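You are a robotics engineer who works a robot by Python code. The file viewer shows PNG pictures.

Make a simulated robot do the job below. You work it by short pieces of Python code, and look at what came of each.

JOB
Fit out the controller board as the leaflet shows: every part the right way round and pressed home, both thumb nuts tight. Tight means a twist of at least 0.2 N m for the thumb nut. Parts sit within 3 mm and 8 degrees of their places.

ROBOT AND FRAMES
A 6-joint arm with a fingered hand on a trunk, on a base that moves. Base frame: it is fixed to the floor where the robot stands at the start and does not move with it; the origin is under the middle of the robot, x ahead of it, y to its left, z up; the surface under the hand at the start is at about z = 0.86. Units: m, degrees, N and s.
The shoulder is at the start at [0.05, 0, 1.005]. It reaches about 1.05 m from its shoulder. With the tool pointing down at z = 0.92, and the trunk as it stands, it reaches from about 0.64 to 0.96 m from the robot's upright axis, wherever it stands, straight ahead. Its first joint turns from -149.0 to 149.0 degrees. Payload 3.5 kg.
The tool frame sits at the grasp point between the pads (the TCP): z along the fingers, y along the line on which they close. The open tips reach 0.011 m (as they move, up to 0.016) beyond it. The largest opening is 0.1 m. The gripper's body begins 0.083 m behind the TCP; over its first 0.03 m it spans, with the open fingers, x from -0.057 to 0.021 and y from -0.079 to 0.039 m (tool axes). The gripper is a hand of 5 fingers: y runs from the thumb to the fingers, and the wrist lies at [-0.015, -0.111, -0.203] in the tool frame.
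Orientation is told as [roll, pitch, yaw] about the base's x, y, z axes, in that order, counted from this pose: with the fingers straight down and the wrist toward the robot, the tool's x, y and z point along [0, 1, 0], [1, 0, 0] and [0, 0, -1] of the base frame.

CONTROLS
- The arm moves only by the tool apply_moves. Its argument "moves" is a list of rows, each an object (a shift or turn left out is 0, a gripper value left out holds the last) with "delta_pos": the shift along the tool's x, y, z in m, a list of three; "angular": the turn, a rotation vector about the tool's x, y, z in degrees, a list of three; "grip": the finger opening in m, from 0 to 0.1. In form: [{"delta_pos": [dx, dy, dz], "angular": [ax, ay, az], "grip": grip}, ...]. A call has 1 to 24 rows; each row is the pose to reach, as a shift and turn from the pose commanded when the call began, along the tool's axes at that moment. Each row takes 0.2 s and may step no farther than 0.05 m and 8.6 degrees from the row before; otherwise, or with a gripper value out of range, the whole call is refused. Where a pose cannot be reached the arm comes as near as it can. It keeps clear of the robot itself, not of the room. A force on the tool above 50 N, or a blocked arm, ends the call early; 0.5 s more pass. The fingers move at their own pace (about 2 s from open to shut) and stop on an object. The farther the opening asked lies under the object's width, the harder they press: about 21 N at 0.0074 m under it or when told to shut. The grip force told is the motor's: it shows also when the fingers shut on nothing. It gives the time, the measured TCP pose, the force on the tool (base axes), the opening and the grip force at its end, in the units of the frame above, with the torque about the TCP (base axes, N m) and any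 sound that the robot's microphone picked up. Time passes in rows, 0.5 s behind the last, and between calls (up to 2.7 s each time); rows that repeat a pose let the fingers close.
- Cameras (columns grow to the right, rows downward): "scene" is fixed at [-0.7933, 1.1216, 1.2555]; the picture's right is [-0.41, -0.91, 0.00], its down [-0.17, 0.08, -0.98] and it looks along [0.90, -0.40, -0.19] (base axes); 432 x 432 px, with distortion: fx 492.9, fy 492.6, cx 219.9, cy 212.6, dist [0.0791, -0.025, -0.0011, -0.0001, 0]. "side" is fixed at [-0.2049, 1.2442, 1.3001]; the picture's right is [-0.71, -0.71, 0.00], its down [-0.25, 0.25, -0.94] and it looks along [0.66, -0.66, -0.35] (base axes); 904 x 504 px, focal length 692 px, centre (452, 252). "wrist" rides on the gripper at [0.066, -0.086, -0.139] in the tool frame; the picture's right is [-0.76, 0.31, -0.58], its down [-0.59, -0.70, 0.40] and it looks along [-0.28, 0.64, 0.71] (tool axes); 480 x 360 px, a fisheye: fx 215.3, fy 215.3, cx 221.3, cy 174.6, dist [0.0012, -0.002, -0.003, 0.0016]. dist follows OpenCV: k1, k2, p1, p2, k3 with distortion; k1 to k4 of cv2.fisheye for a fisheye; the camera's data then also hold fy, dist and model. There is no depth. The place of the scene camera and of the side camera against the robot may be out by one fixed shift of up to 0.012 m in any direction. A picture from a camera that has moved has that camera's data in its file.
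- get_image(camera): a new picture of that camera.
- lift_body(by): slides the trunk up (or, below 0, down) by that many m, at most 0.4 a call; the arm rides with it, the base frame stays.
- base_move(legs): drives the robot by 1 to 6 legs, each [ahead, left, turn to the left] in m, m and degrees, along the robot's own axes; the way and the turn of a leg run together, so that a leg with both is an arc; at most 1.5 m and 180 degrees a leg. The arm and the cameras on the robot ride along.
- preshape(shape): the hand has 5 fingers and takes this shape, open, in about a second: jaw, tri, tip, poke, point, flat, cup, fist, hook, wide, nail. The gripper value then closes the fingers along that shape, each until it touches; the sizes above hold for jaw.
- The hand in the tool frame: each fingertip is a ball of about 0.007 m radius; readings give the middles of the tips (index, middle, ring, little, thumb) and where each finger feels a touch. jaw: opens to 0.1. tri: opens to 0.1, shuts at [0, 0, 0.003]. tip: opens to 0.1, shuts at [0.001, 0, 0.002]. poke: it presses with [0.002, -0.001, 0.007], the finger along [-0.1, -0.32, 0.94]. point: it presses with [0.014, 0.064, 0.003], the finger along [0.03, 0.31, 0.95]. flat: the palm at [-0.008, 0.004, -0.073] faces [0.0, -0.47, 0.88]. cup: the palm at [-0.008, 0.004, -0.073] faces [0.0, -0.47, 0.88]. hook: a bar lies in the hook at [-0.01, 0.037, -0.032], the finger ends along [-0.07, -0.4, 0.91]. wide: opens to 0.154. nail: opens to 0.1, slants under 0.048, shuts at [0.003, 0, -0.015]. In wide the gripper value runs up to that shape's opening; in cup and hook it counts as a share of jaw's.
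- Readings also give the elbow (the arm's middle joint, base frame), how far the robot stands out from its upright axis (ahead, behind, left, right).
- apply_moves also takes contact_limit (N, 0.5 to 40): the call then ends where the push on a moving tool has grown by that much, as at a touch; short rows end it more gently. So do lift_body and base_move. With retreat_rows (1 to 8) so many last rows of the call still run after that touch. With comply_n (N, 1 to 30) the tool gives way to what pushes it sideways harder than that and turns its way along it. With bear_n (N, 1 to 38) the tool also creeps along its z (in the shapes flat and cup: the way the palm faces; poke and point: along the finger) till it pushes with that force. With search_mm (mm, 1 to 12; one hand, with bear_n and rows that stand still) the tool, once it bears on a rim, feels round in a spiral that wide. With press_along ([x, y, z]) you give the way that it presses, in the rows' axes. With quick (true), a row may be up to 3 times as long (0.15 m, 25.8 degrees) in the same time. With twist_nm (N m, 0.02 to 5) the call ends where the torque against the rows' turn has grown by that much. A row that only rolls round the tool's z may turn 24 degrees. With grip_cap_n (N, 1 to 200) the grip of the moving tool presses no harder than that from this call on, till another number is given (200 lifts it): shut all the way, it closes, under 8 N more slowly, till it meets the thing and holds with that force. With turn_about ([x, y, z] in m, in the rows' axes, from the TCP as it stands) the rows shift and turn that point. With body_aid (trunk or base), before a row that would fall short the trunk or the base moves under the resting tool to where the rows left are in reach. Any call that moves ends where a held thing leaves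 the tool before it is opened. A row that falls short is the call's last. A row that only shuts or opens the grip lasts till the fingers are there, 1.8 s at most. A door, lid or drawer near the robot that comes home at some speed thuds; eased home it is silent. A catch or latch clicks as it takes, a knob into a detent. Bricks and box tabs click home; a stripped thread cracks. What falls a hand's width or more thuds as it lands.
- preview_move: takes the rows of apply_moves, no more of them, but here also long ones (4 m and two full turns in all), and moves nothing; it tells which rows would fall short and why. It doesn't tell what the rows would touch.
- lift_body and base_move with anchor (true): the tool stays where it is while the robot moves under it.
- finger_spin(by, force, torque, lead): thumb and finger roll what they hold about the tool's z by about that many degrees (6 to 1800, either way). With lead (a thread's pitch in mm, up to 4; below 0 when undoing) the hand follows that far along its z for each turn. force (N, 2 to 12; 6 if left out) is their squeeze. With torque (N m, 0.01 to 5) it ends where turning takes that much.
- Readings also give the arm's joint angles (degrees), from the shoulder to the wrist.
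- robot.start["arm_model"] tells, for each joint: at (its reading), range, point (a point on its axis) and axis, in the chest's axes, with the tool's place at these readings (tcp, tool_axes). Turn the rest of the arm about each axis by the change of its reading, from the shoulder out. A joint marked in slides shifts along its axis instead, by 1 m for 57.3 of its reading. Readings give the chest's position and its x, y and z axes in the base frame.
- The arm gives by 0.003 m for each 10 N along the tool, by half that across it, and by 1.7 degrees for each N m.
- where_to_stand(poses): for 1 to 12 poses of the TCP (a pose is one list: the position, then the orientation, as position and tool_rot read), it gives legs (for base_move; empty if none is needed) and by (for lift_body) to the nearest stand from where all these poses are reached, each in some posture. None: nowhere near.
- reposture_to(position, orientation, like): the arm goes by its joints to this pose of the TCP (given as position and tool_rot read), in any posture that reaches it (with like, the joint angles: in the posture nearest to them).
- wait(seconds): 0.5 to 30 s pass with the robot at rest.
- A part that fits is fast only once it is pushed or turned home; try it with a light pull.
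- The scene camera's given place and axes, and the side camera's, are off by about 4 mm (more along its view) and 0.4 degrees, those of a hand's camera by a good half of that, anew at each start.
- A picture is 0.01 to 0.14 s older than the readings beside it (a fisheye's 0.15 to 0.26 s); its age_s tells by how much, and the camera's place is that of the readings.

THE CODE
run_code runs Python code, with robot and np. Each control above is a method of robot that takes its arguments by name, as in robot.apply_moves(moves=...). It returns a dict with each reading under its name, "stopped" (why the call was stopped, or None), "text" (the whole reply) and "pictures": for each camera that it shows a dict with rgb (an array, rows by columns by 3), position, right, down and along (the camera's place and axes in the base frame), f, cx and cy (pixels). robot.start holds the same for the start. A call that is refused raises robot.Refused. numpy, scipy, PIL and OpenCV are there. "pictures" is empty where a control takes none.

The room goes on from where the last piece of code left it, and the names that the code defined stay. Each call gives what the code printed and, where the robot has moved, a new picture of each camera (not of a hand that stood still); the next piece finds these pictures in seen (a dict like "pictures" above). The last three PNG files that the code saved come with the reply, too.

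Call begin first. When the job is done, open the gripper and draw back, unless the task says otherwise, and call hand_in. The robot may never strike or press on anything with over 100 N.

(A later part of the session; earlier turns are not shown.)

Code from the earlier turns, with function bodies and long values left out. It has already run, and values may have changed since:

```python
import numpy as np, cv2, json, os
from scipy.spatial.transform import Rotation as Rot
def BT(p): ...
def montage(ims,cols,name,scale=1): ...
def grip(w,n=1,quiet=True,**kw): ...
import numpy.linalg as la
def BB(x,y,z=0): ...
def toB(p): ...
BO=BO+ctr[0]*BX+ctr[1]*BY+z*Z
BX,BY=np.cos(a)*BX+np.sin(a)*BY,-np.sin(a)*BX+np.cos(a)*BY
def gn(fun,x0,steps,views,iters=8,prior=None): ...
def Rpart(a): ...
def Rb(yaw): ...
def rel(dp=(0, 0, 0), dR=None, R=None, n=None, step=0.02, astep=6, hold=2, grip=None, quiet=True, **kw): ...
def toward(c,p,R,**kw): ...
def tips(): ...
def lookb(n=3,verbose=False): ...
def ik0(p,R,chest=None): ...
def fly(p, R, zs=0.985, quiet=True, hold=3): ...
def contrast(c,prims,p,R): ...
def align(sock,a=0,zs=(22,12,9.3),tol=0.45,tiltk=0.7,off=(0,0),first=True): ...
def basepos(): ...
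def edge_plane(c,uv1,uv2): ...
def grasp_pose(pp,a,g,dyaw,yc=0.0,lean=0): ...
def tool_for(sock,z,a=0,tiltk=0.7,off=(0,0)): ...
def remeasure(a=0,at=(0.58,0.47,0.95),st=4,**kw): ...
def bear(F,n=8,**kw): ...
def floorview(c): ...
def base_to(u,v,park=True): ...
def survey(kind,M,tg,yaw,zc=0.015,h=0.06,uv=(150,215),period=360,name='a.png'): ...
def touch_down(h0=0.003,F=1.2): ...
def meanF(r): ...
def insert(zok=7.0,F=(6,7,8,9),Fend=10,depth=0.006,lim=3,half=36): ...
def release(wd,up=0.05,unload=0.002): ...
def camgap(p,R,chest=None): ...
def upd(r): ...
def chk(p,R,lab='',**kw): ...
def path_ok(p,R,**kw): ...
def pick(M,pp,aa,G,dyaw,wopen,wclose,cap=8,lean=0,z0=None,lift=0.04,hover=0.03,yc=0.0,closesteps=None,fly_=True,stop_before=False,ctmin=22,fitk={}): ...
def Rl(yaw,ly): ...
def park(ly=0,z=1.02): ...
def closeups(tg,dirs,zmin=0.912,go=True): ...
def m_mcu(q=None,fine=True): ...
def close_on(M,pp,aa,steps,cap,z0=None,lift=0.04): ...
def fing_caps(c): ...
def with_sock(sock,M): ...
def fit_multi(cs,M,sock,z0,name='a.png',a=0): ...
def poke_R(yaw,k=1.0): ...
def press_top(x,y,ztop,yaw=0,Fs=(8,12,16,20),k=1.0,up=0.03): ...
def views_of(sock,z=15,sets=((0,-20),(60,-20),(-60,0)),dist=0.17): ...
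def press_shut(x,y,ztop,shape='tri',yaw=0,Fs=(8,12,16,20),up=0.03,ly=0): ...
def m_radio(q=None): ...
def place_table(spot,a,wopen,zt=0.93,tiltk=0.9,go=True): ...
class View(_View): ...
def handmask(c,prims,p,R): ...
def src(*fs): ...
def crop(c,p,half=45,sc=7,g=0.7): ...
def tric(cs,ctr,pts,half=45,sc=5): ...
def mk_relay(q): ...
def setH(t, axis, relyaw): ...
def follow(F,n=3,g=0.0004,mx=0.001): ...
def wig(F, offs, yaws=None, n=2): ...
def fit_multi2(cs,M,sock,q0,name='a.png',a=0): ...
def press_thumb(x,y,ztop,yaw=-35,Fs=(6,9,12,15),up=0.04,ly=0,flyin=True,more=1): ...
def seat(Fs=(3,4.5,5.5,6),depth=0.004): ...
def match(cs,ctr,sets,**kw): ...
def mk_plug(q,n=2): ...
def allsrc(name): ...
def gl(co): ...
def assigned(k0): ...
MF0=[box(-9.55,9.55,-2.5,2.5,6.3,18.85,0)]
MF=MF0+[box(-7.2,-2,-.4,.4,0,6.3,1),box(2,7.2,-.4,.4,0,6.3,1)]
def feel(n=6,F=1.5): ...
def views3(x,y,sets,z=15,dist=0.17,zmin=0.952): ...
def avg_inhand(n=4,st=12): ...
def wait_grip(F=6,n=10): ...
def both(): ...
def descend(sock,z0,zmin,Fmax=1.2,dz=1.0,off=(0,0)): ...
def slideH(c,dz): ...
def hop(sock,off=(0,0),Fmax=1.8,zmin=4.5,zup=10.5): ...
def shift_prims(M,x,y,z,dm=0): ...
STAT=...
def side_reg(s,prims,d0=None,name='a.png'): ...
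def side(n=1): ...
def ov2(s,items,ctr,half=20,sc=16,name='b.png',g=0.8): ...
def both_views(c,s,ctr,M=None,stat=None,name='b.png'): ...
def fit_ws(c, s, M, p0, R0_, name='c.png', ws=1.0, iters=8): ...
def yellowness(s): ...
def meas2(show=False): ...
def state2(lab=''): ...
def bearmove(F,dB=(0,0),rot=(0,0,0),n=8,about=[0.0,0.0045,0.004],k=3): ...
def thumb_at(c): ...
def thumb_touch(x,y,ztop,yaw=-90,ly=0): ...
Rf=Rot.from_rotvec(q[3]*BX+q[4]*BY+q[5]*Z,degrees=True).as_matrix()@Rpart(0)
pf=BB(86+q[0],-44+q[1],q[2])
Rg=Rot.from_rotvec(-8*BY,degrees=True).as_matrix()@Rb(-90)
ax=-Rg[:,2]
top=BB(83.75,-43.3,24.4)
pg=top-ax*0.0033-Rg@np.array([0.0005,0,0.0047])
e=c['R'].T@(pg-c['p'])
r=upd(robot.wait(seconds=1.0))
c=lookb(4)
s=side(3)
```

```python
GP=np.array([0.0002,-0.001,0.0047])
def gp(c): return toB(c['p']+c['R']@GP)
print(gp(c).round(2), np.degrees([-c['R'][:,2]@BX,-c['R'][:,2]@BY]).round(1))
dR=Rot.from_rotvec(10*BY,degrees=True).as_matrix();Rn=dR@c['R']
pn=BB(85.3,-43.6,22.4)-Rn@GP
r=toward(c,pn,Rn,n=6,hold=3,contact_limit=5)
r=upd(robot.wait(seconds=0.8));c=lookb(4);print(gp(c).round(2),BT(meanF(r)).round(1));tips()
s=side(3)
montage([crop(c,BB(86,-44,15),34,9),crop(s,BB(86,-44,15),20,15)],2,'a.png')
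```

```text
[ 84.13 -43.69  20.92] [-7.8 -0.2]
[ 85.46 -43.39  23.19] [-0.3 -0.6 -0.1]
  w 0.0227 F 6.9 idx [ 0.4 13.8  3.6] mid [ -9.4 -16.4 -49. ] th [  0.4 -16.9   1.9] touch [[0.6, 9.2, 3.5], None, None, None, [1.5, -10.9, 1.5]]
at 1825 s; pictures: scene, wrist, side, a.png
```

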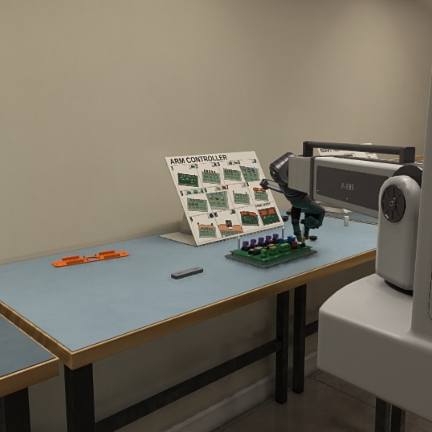

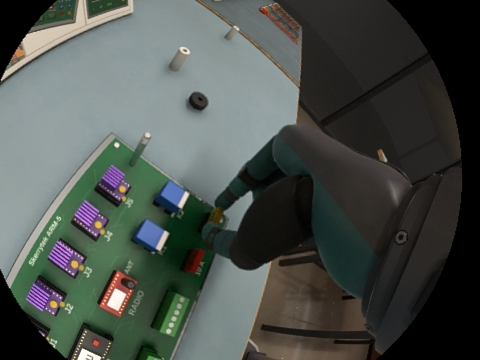

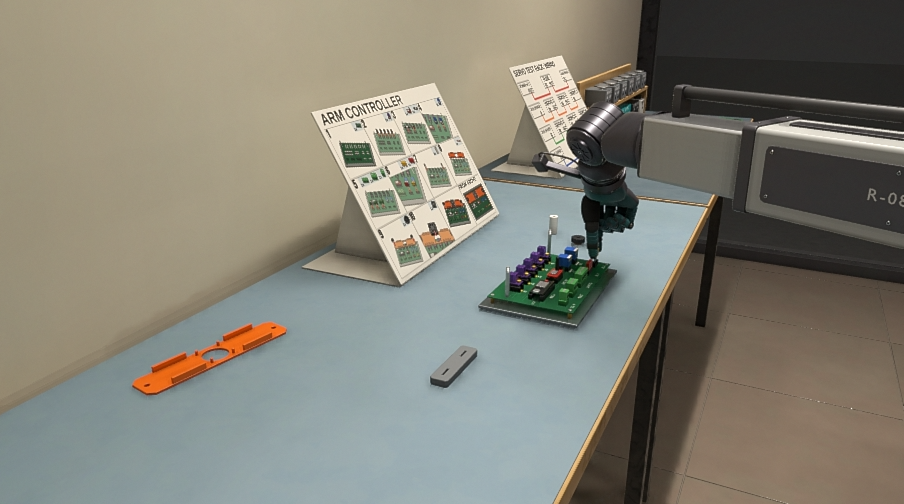

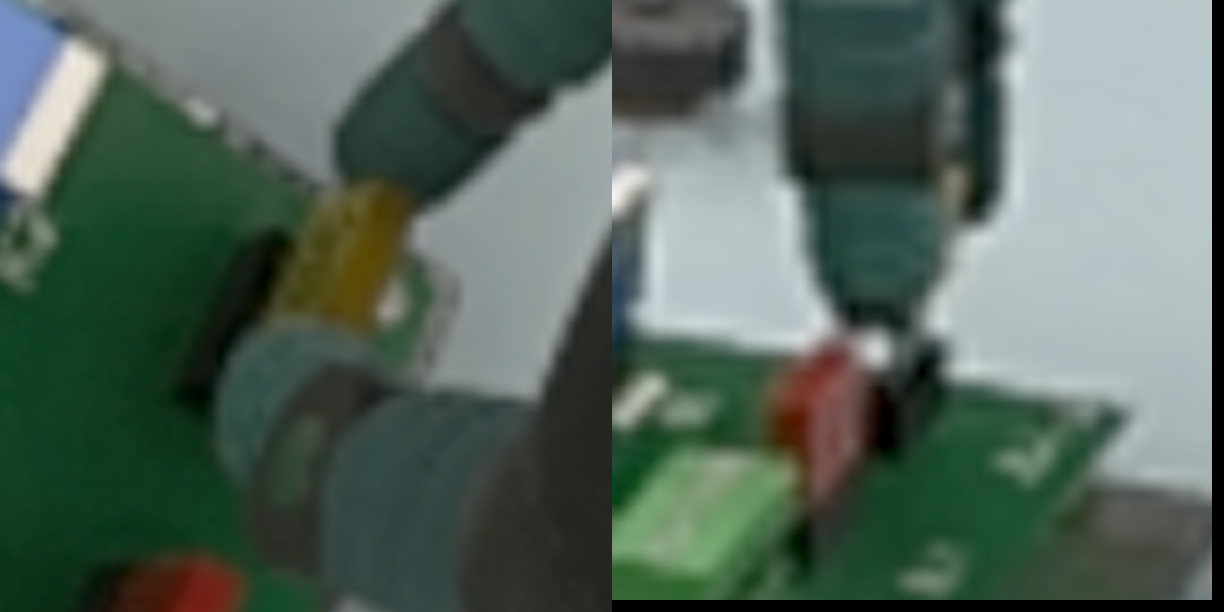

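```python
r=bearmove(2,n=10,about=[0,0,0]);c=lookb();print(gp(c).round(2),BT(meanF(r)).round(1));tips()
r=bearmove(3,n=8,about=[0,0,0]);c=lookb(4);print(gp(c).round(2),BT(meanF(r)).round(1));tips()
s=side(3)
montage([crop(c,BB(86,-44,15),34,9),crop(s,BB(86,-44,15),20,15)],2,'a.png')
```

```text
[ 85.79 -43.34  22.04] [0.1 0.2 1.5]
  w 0.0227 F 7.1 idx [ 0.4 13.8  3.6] mid [ -9.4 -16.4 -49. ] th [  0.3 -16.1   2.2] touch [[0.4, 9.3, 3.2], None, None, None, [1.2, -10.4, 2.3]]
[ 85.27 -43.52  20.76] [-0.   0.4  2.2]
  w 0.0228 F 7.1 idx [ 0.4 13.8  3.6] mid [ -9.4 -16.4 -49. ] th [  0.2 -16.2   1.8] touch [[1.2, 8.3, 3.1], None, None, None, [0.3, -10.1, 1.8]]
at 1829 s; pictures: scene, wrist, side, a.png
```

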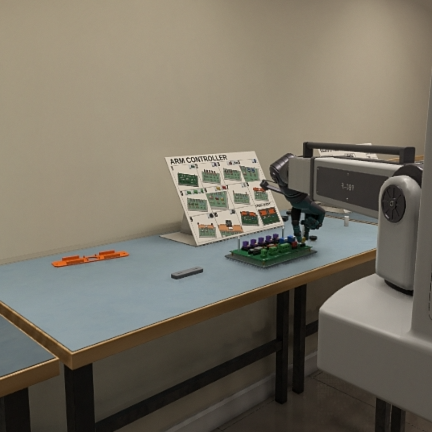

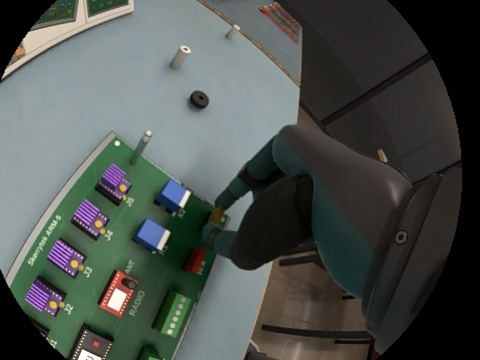

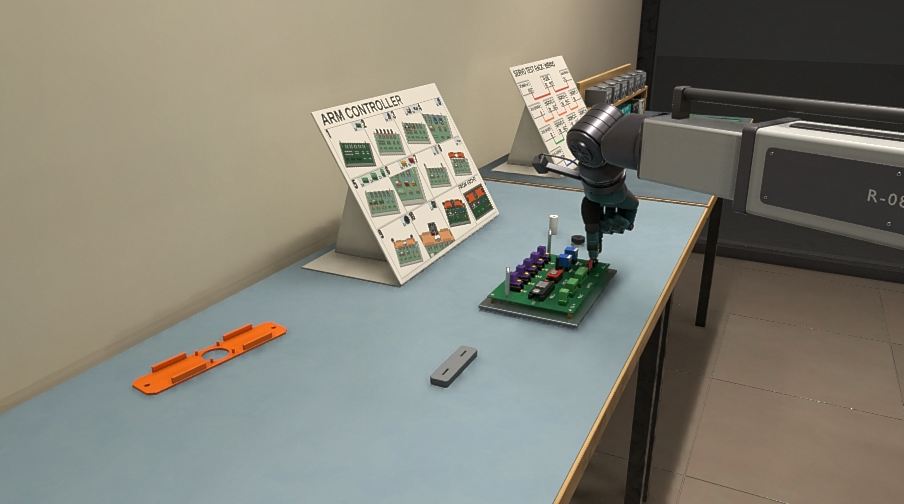

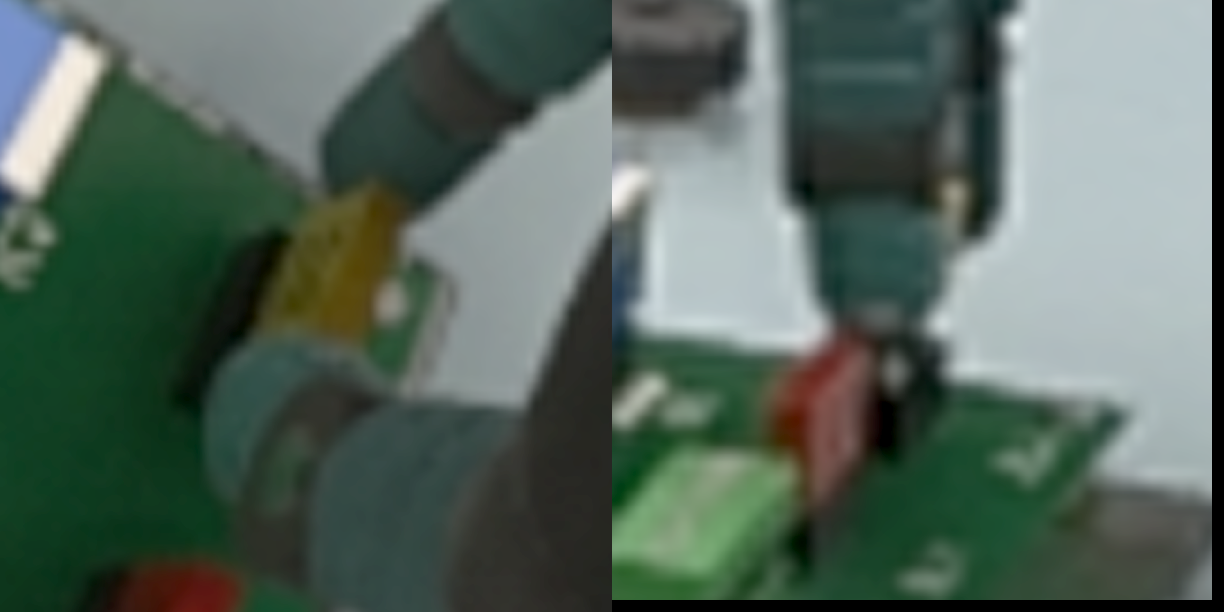

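```python
def fit_plane(c,q0,show=True):
    cy=yellowness(c)
    def unp(q):
        R=Rot.from_rotvec(q[2]*BY+q[3]*BX,degrees=True).as_matrix()@Rpart(0)
        return BB(q[0],-43.6,q[1]),R
    q=np.array(q0,float)
    for rep in range(2):
        v=View(cy,MF0,*unp(q),pad=6,mask=handmask(cy,MF0,*unp(q)))
        def prior(q):
            p,R=unp(q);g=c['p']+c['R']@GP;return np.r_[((R.T@(g-p))[0]*1000)/0.4*16,q[3]/3*16]
        q,rms,sd=gn(lambda q:v.resid(MF0,*unp(q)),q,[.3,.3,1,1],[v],8,prior)
    p,R=unp(q);print('x,z,rotY,rotX',q.round(2),'sd',sd.round(2),'rms',round(rms,1),'grip in fuse',(R.T@(c['p']+c['R']@GP-p)*1000).round(1))
    if show:
        montage(v.show(MF0,p,R),3,'c.png')
        ov2(c,[(STAT,BO,Rpart(0),(0,255,255)),(MF,p,R,(255,0,255))],BB(86,-44,15),half=22,sc=14,name='b.png',g=0.6)
    return q
qq=fit_plane(c,[86,6.5,-3,0])
```

```text
x,z,rotY,rotX [84.41  7.17  0.86 -2.63] sd [0.21 0.19 0.62 0.34] rms 4.1 grip in fuse [ 0.7 -0.5 13.6]
at 1829 s; pictures: c.png, b.png
```

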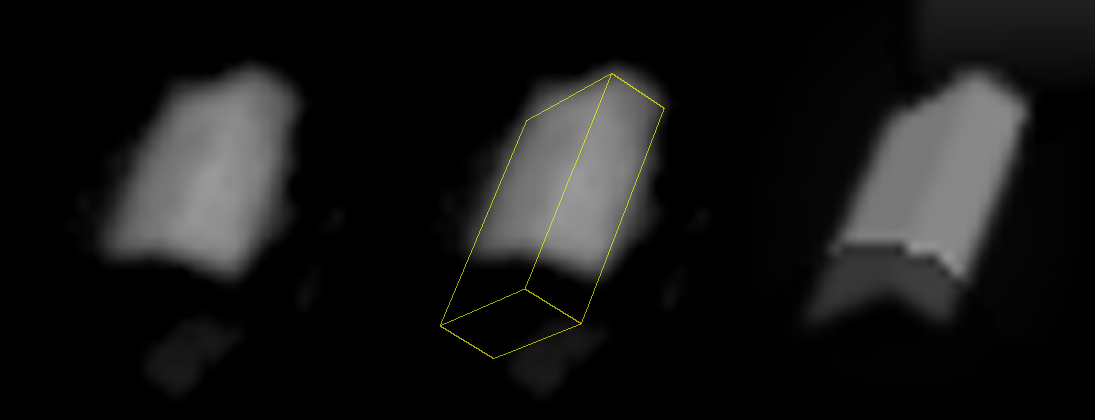

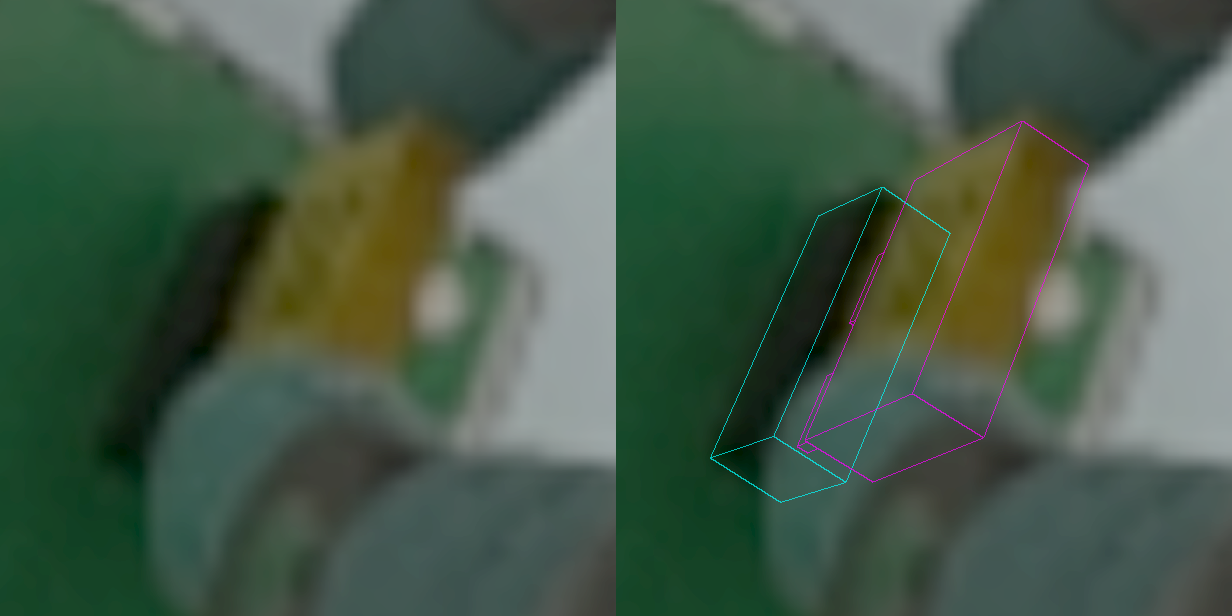

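```python
def hop2(x,y,F=1.5,up=1.6):
    c=lookb();g=gp(c)
    rel([0,0,up/1000],hold=1)
    c=lookb();g=gp(c)
    for k in range(3):
        e=BB(x,y,g[2])-BB(*g)
        if la.norm(e)<0.00025: break
        rel(e,hold=3);c=lookb();g=gp(c)
    print('hover',g.round(2))
    r=bearmove(F,n=12,about=[0,0,0]);c=lookb(4);print(' down',gp(c).round(2),BT(meanF(r)).round(1));tips()
    return c
c=hop2(86.4,-43.6)
qq=fit_plane(c,[85.6,6.5,0,0])
```

```text
hover [ 86.92 -43.95  21.62]
 down [ 87.   -43.99  21.69] [0.3 1.4 1.3]
  w 0.0236 F 6.5 idx [ 1.  13.   3.4] mid [ -9.4 -16.4 -49. ] th [  0.2 -15.8   2.3] touch [[1.1, 7.5, 2.8], None, None, None, [0.5, -10.5, 1.6]]
x,z,rotY,rotX [84.85  7.96  5.1  -1.41] sd [0.16 0.15 0.62 0.31] rms 4.1 grip in fuse [ 0.9 -0.7 13.9]
at 1835 s; pictures: scene, wrist, side, c.png, b.png
```

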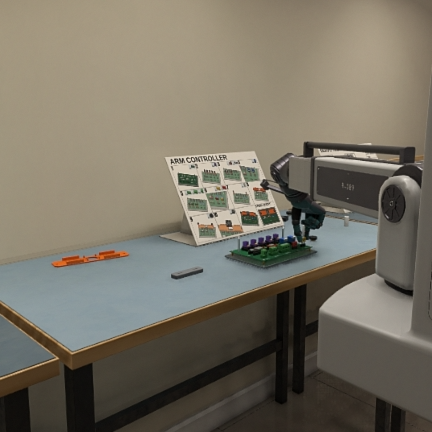

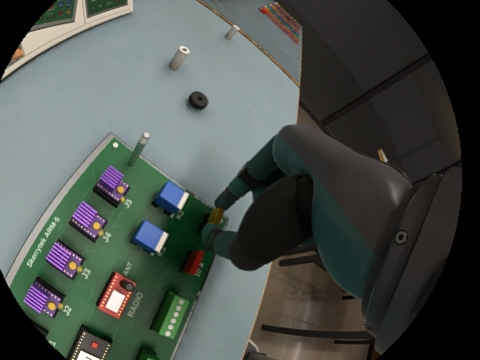

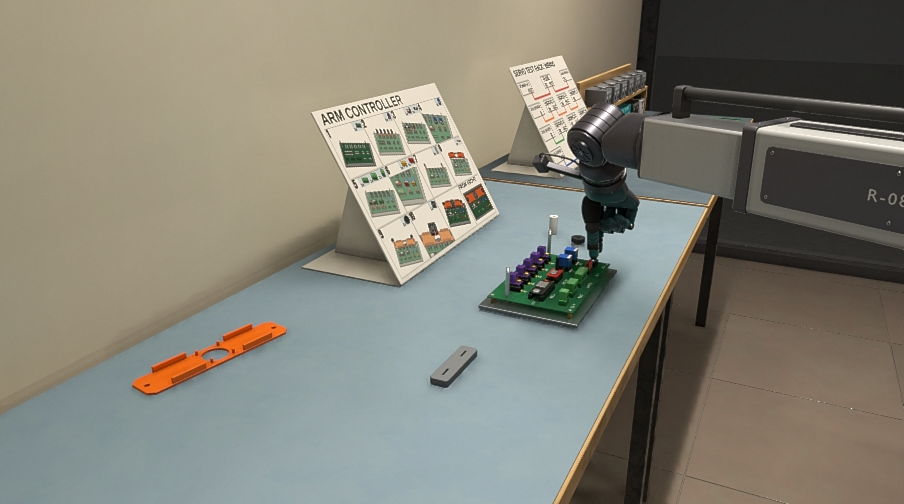

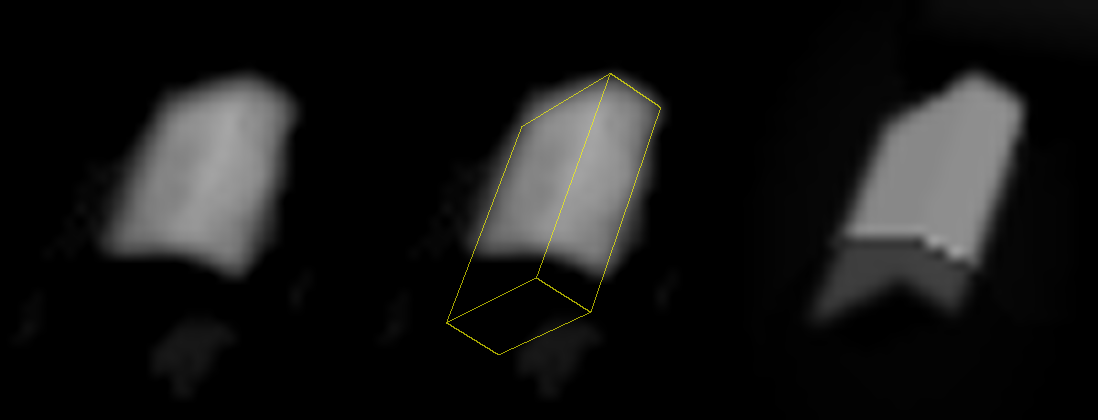

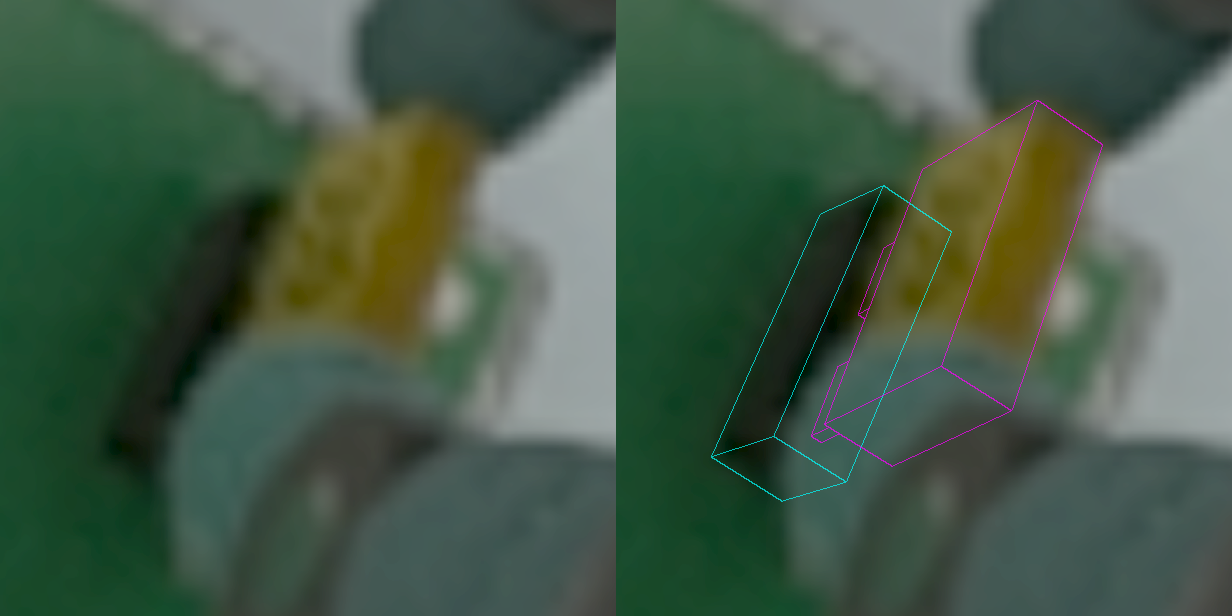

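```python
r=bearmove(1.5,(-1.4,0.3),n=8,about=[0,0,0]);c=lookb(4);print(gp(c).round(2),BT(meanF(r)).round(1));qq=fit_plane(c,[84.6,7,1,0],False)
grip(0.011,3,grip_cap_n=10);tips()
for F in (2.5,4):
    r=bearmove(F,n=10,about=[0,0,0]);c=lookb(4);print(F,gp(c).round(2),BT(meanF(r)).round(1));tips();qq=fit_plane(c,qq)
```

```text
[ 86.24 -43.95  21.37] [0.1 0.3 1.8]
x,z,rotY,rotX [85.61  6.86 -2.13 -0.46] sd [0.28 0.21 1.02 0.43] rms 4.1 grip in fuse [ 1.2 -0.5 14.5]
  w 0.0129 F 7.0 idx [ 1.5 11.6  3.2] mid [ -9.4 -16.4 -49. ] th [  1.4 -16.9   2.8] touch [[0.6, 7.6, 3.3], None, None, None, [1.1, -10.4, 3.3]]
2.5 [ 85.69 -44.07  21.05] [0.  0.1 2.1]
  w 0.0124 F 5.5 idx [ 2.7 12.7  2.5] mid [ -8.  -15.2 -49.5] th [  0.6 -16.4   2.7] touch [[1.5, 8.1, 3.2], None, None, None, [1.3, -10.8, 2.2]]
x,z,rotY,rotX [83.15  6.73  5.96 -2.23] sd [0.23 0.21 0.7  0.38] rms 4.3 grip in fuse [ 1.  -1.  14.5]
4 [ 85.53 -43.77  20.31] [ 0.  -0.   3.5]
  w 0.0125 F 4.6 idx [ 0.7 13.   2.7] mid [ -8.2 -16.7 -44.9] th [  0.6 -16.4   2.7] touch [[0.8, 8.7, 2.2], None, None, None, [1.6, -11.0, 2.8]]
x,z,rotY,rotX [83.03  7.24  5.47 -3.46] sd [0.18 0.18 0.6  0.37] rms 4.4 grip in fuse [ 1.2 -1.  13.2]
at 1842 s; pictures: scene, wrist, side, c.png, b.png
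```

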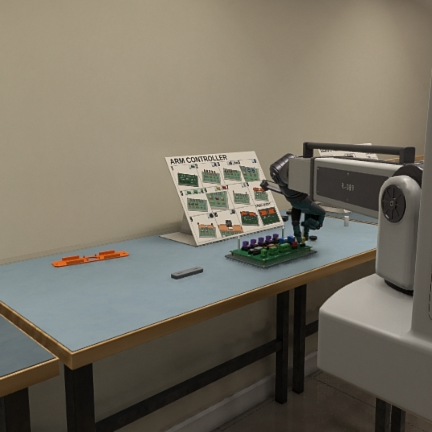

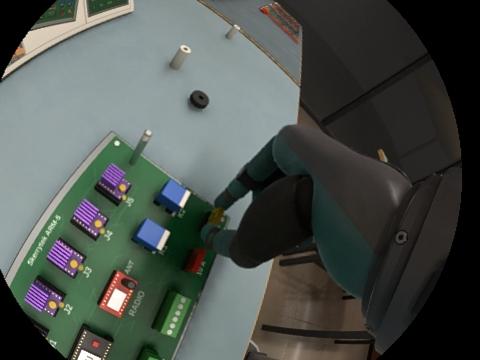

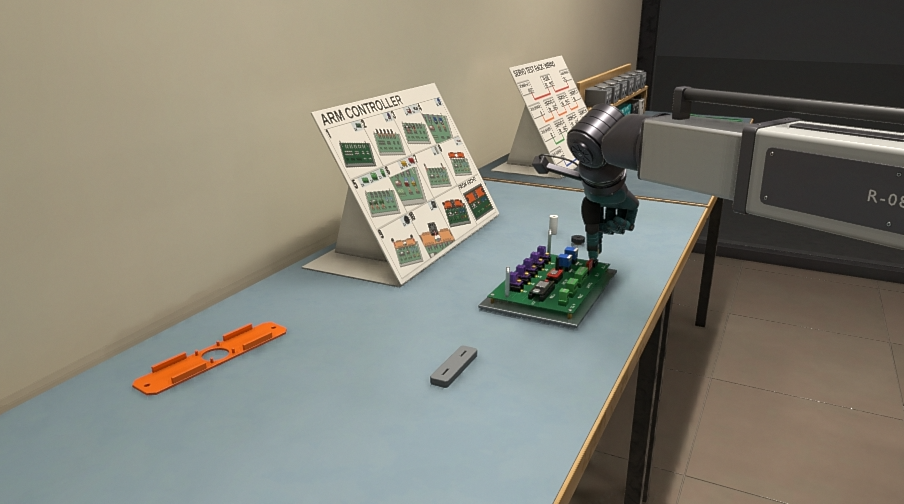

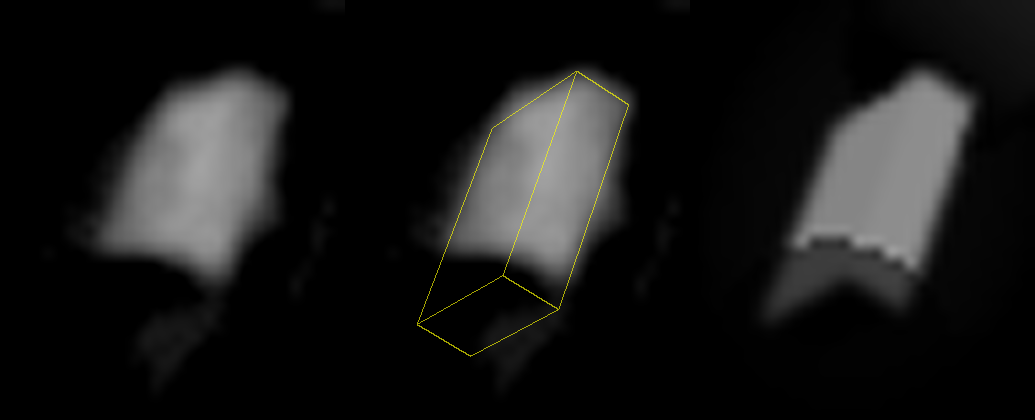

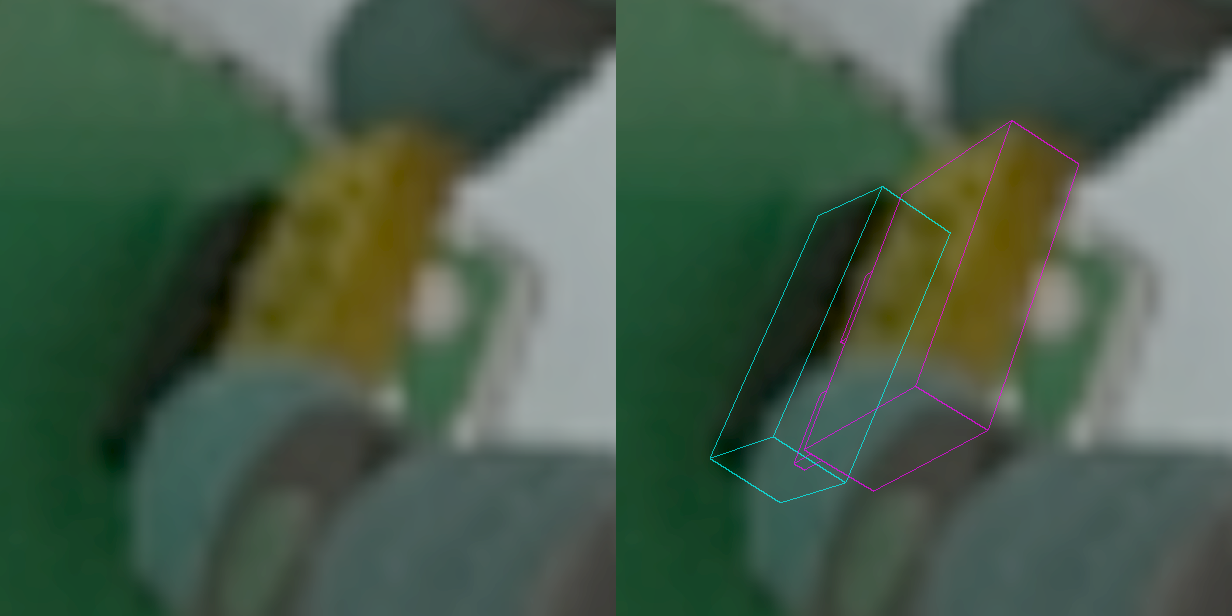

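```python
s=side(8)
it=[(STAT,BO,Rpart(0),(0,255,255)),(MF,BB(86,-44,7.15),Rpart(0),(255,0,255))]
ov2(s,it,BB(86,-44,15),half=15,sc=20,name='a.png')
it=[(STAT,BO,Rpart(0),(0,255,255)),(MF,BB(86,-44,5),Rpart(0),(255,0,255))]
ov2(s,it,BB(86,-44,15),half=15,sc=20,name='b.png')
c=lookb(6)
ov2(c,it,BB(86,-44,15),half=22,sc=14,name='c.png',g=0.6)
```

```text
at 1842 s; pictures: a.png, b.png, c.png
```

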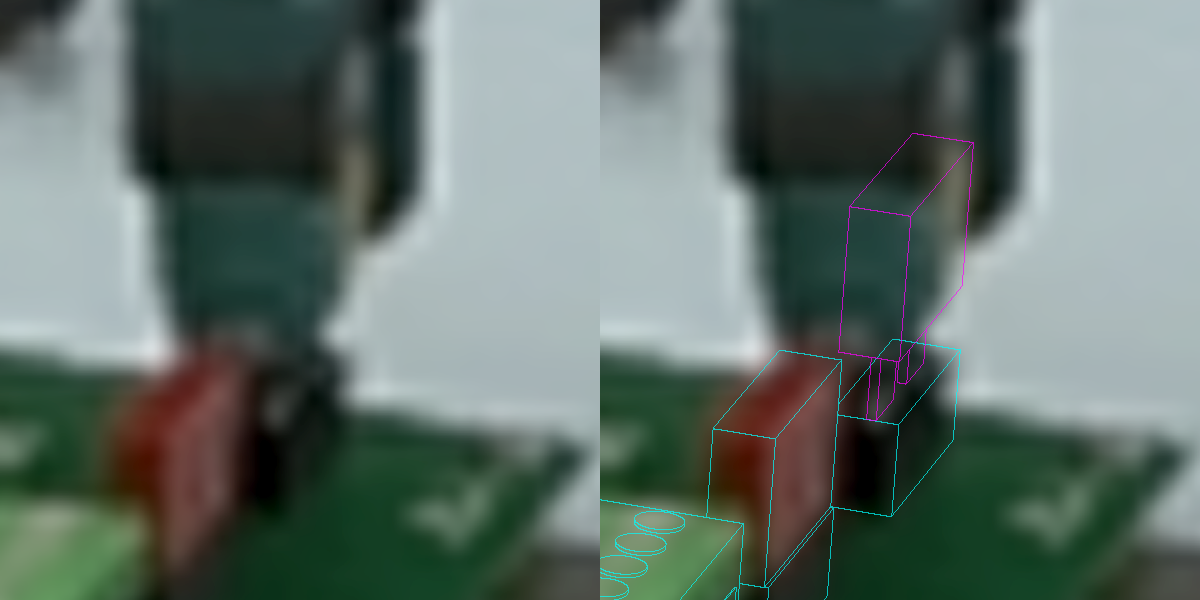

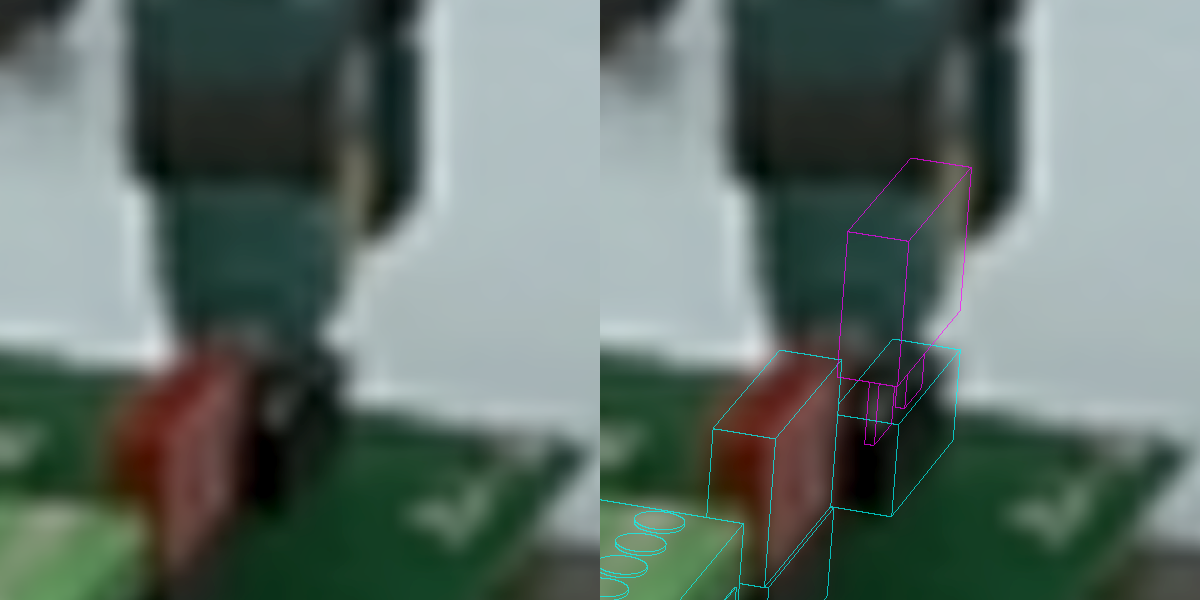

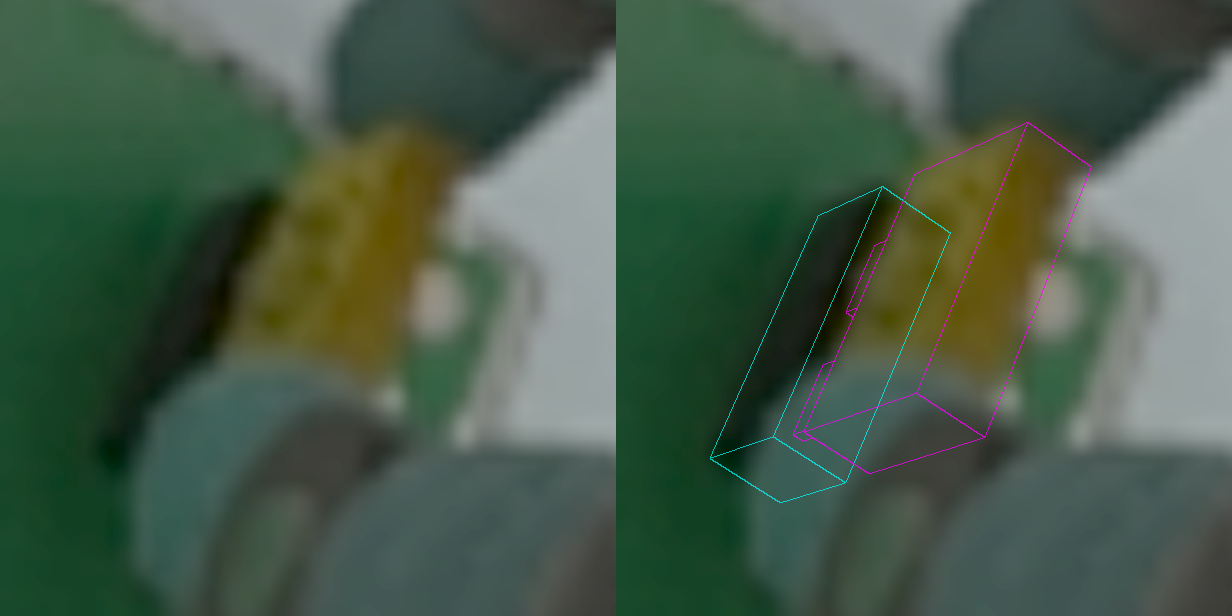

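```python
grip(0.003,3,grip_cap_n=11);upd(robot.wait(seconds=0.6));tips()
ims=[]
for F in (4,5.5,7):
    r=bearmove(F,n=10,about=[0,0,0]);c=lookb(4);print(F,gp(c).round(2),BT(meanF(r)).round(1));tips()
    s=side(4);ims+=[crop(c,BB(86,-44,15),22,9,0.6),crop(s,BB(86,-44,15),15,13)]
    if gp(c)[2]<17.5: break
montage(ims[0::2]+ims[1::2],len(ims)//2,'a.png')
it=[(STAT,BO,Rpart(0),(0,255,255)),(MF,BB(86,-44,5),Rpart(0),(255,0,255))]
ov2(s,it,BB(86,-44,15),half=15,sc=20,name='b.png')
ov2(c,it,BB(86,-44,15),half=22,sc=14,name='c.png',g=0.6)
```

```text
w 0.0124 F 11.0 idx [ 1.4 13.   3.3] mid [ -7.7 -15.2 -49. ] th [  0.2 -14.9   2.8] touch [[1.3, 8.7, 2.4], None, None, None, [1.0, -9.9, 3.4]]
4 [ 85.58 -43.84  19.69] [0.1 1.2 3.8]
  w 0.0124 F 10.9 idx [ 1.4 13.   3.3] mid [ -7.7 -15.2 -49. ] th [  0.2 -14.9   2.8] touch [[1.9, 8.8, 3.0], None, None, None, [1.5, -10.0, 2.8]]
5.5 [ 85.42 -44.22  19.16] [0.1 1.3 4.7]
  w 0.0124 F 10.7 idx [ 1.4 13.   3.3] mid [ -7.7 -15.2 -49. ] th [  0.2 -14.9   2.8] touch [[2.5, 9.5, 3.3], None, None, None, [0.6, -9.7, 3.1]]
7 [ 85.41 -43.54  18.18] [0.3 1.  6.3]
  w 0.0123 F 10.9 idx [ 1.1 13.1  2.8] mid [ -7.7 -15.2 -49. ] th [  0.2 -14.9   2.8] touch [[1.7, 9.4, 3.0], None, None, None, [0.7, -10.2, 3.2]]
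at 1850 s; pictures: scene, wrist, side, a.png, b.png, c.png
```

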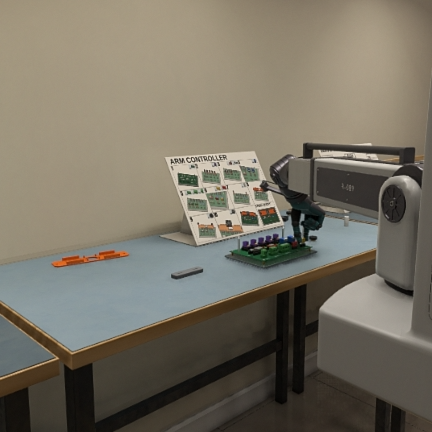

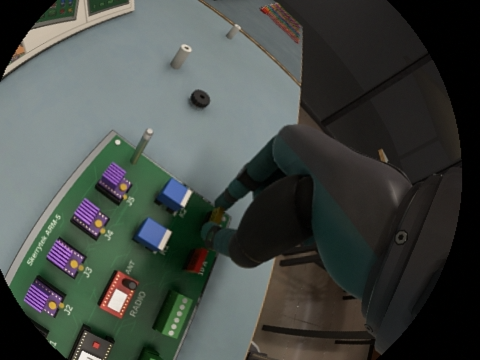

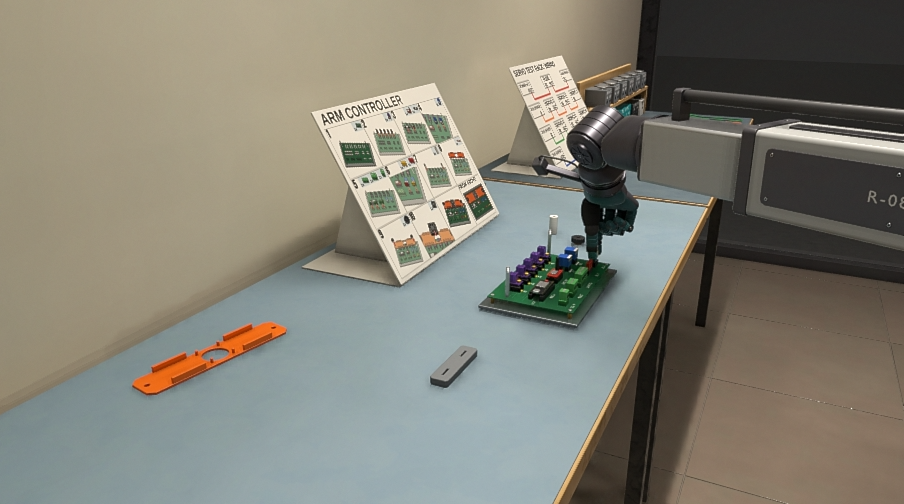

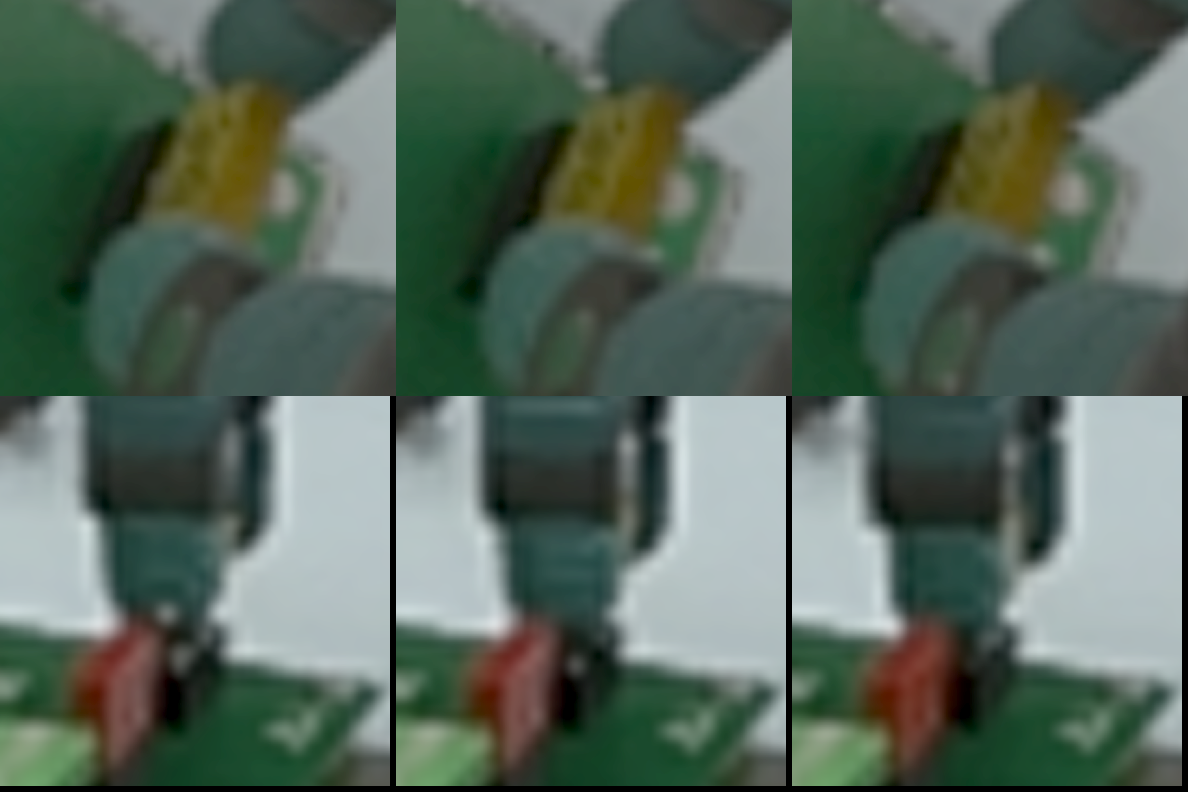

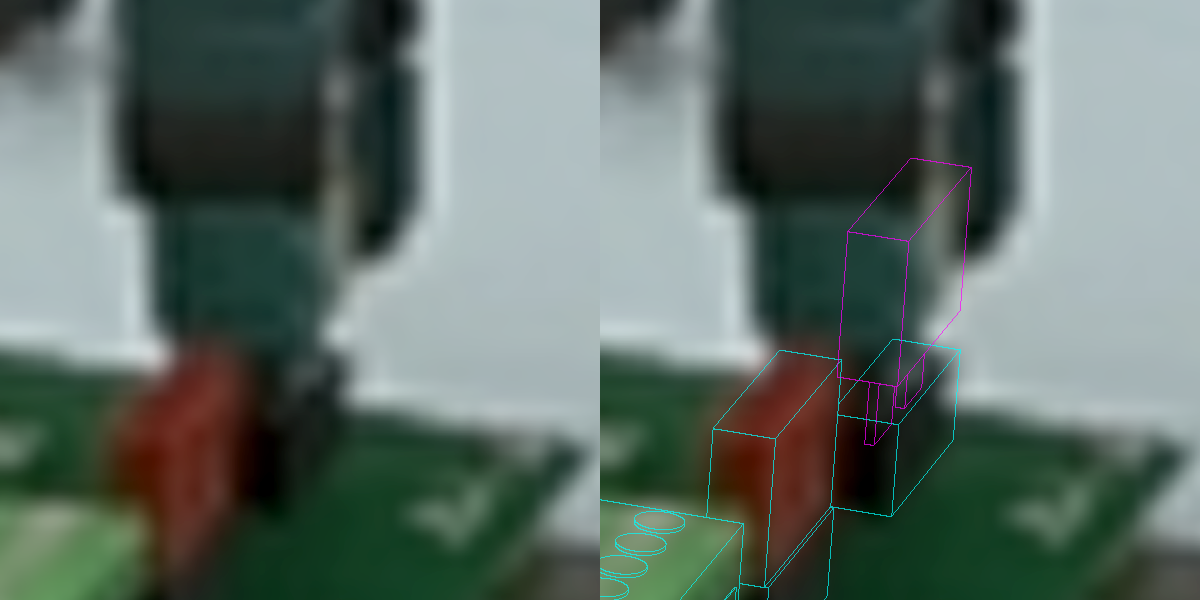

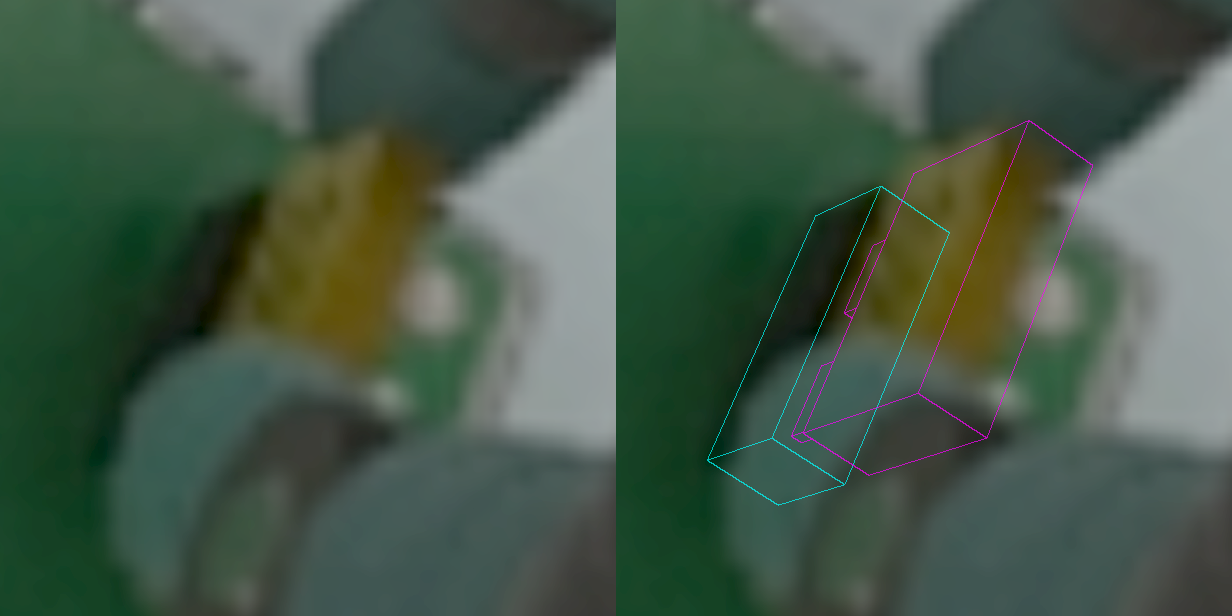

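```python
ims=[]
for F,dy in ((7,-0.8),(8.5,0),(10,0)):
    r=bearmove(F,(0,dy),n=10,about=[0,0,0]);c=lookb(4);print(F,gp(c).round(2),BT(meanF(r)).round(1));tips()
    s=side(4);ims+=[crop(c,BB(86,-44,15),22,9,0.6),crop(s,BB(86,-44,15),15,13)]
    if gp(c)[2]<15.5: break
montage(ims[0::2]+ims[1::2],len(ims)//2,'a.png')
it=[(STAT,BO,Rpart(0),(0,255,255)),(MF,BB(86,-43.6,4),Rpart(0),(255,0,255))]
ov2(s,it,BB(86,-44,15),half=15,sc=20,name='b.png')
ov2(c,it,BB(86,-44,15),half=22,sc=14,name='c.png',g=0.6)
```

```text
7 [ 85.46 -44.41  17.77] [0.3 1.  6.8]
  w 0.0123 F 11.1 idx [ 1.1 13.1  2.8] mid [ -7.7 -15.2 -49. ] th [  0.2 -14.9   2.8] touch [[0.8, 8.7, 3.3], None, None, None, [1.2, -9.5, 3.4]]
8.5 [ 85.41 -44.65  16.9 ] [0.3 1.2 7.9]
  w 0.0129 F 11.2 idx [ 1.1 13.1  2.8] mid [ -7.7 -15.2 -49. ] th [  0.  -14.5   2.5] touch [[0.9, 9.0, 2.1], None, None, None, [0.2, -10.0, 2.1]]
   HEARD at 1856.9 ['heard: snap']
time_s=1856.9 position=[0.3747, 0.3263, 0.898] tool_rot=[0.2, 1.9, -71.3] wrist_force=[1.0, 0.3, 7.9] ft_torque=[-0.02, 0.0, 0.0] width=0.0132 grasp_force=11.3 joint angles=[25.9, 88.0, 0.0, 6.9, -32.2, -73.0, 68.4] | mean force: [0.41, -0.25, 8.18] | touch: [[0.0006, 0.0093, 0.004], -, -, -, [0.0, -0.0096, 0.0027]] | joints allow a turn about the tool's z of: [70.0, -180.0] | heard: snap
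10 [ 85.71 -44.27  14.33] [ 0.3 -0.4  8.2]
  w 0.0132 F 11.3 idx [ 1.1 13.1  2.8] mid [ -7.7 -15.2 -49. ] th [ -0.4 -14.    1.6] touch [[0.6, 9.3, 4.0], None, None, None, [0.0, -9.6, 2.7]]
at 1857 s; pictures: scene, wrist, side, a.png, b.png, c.png
```

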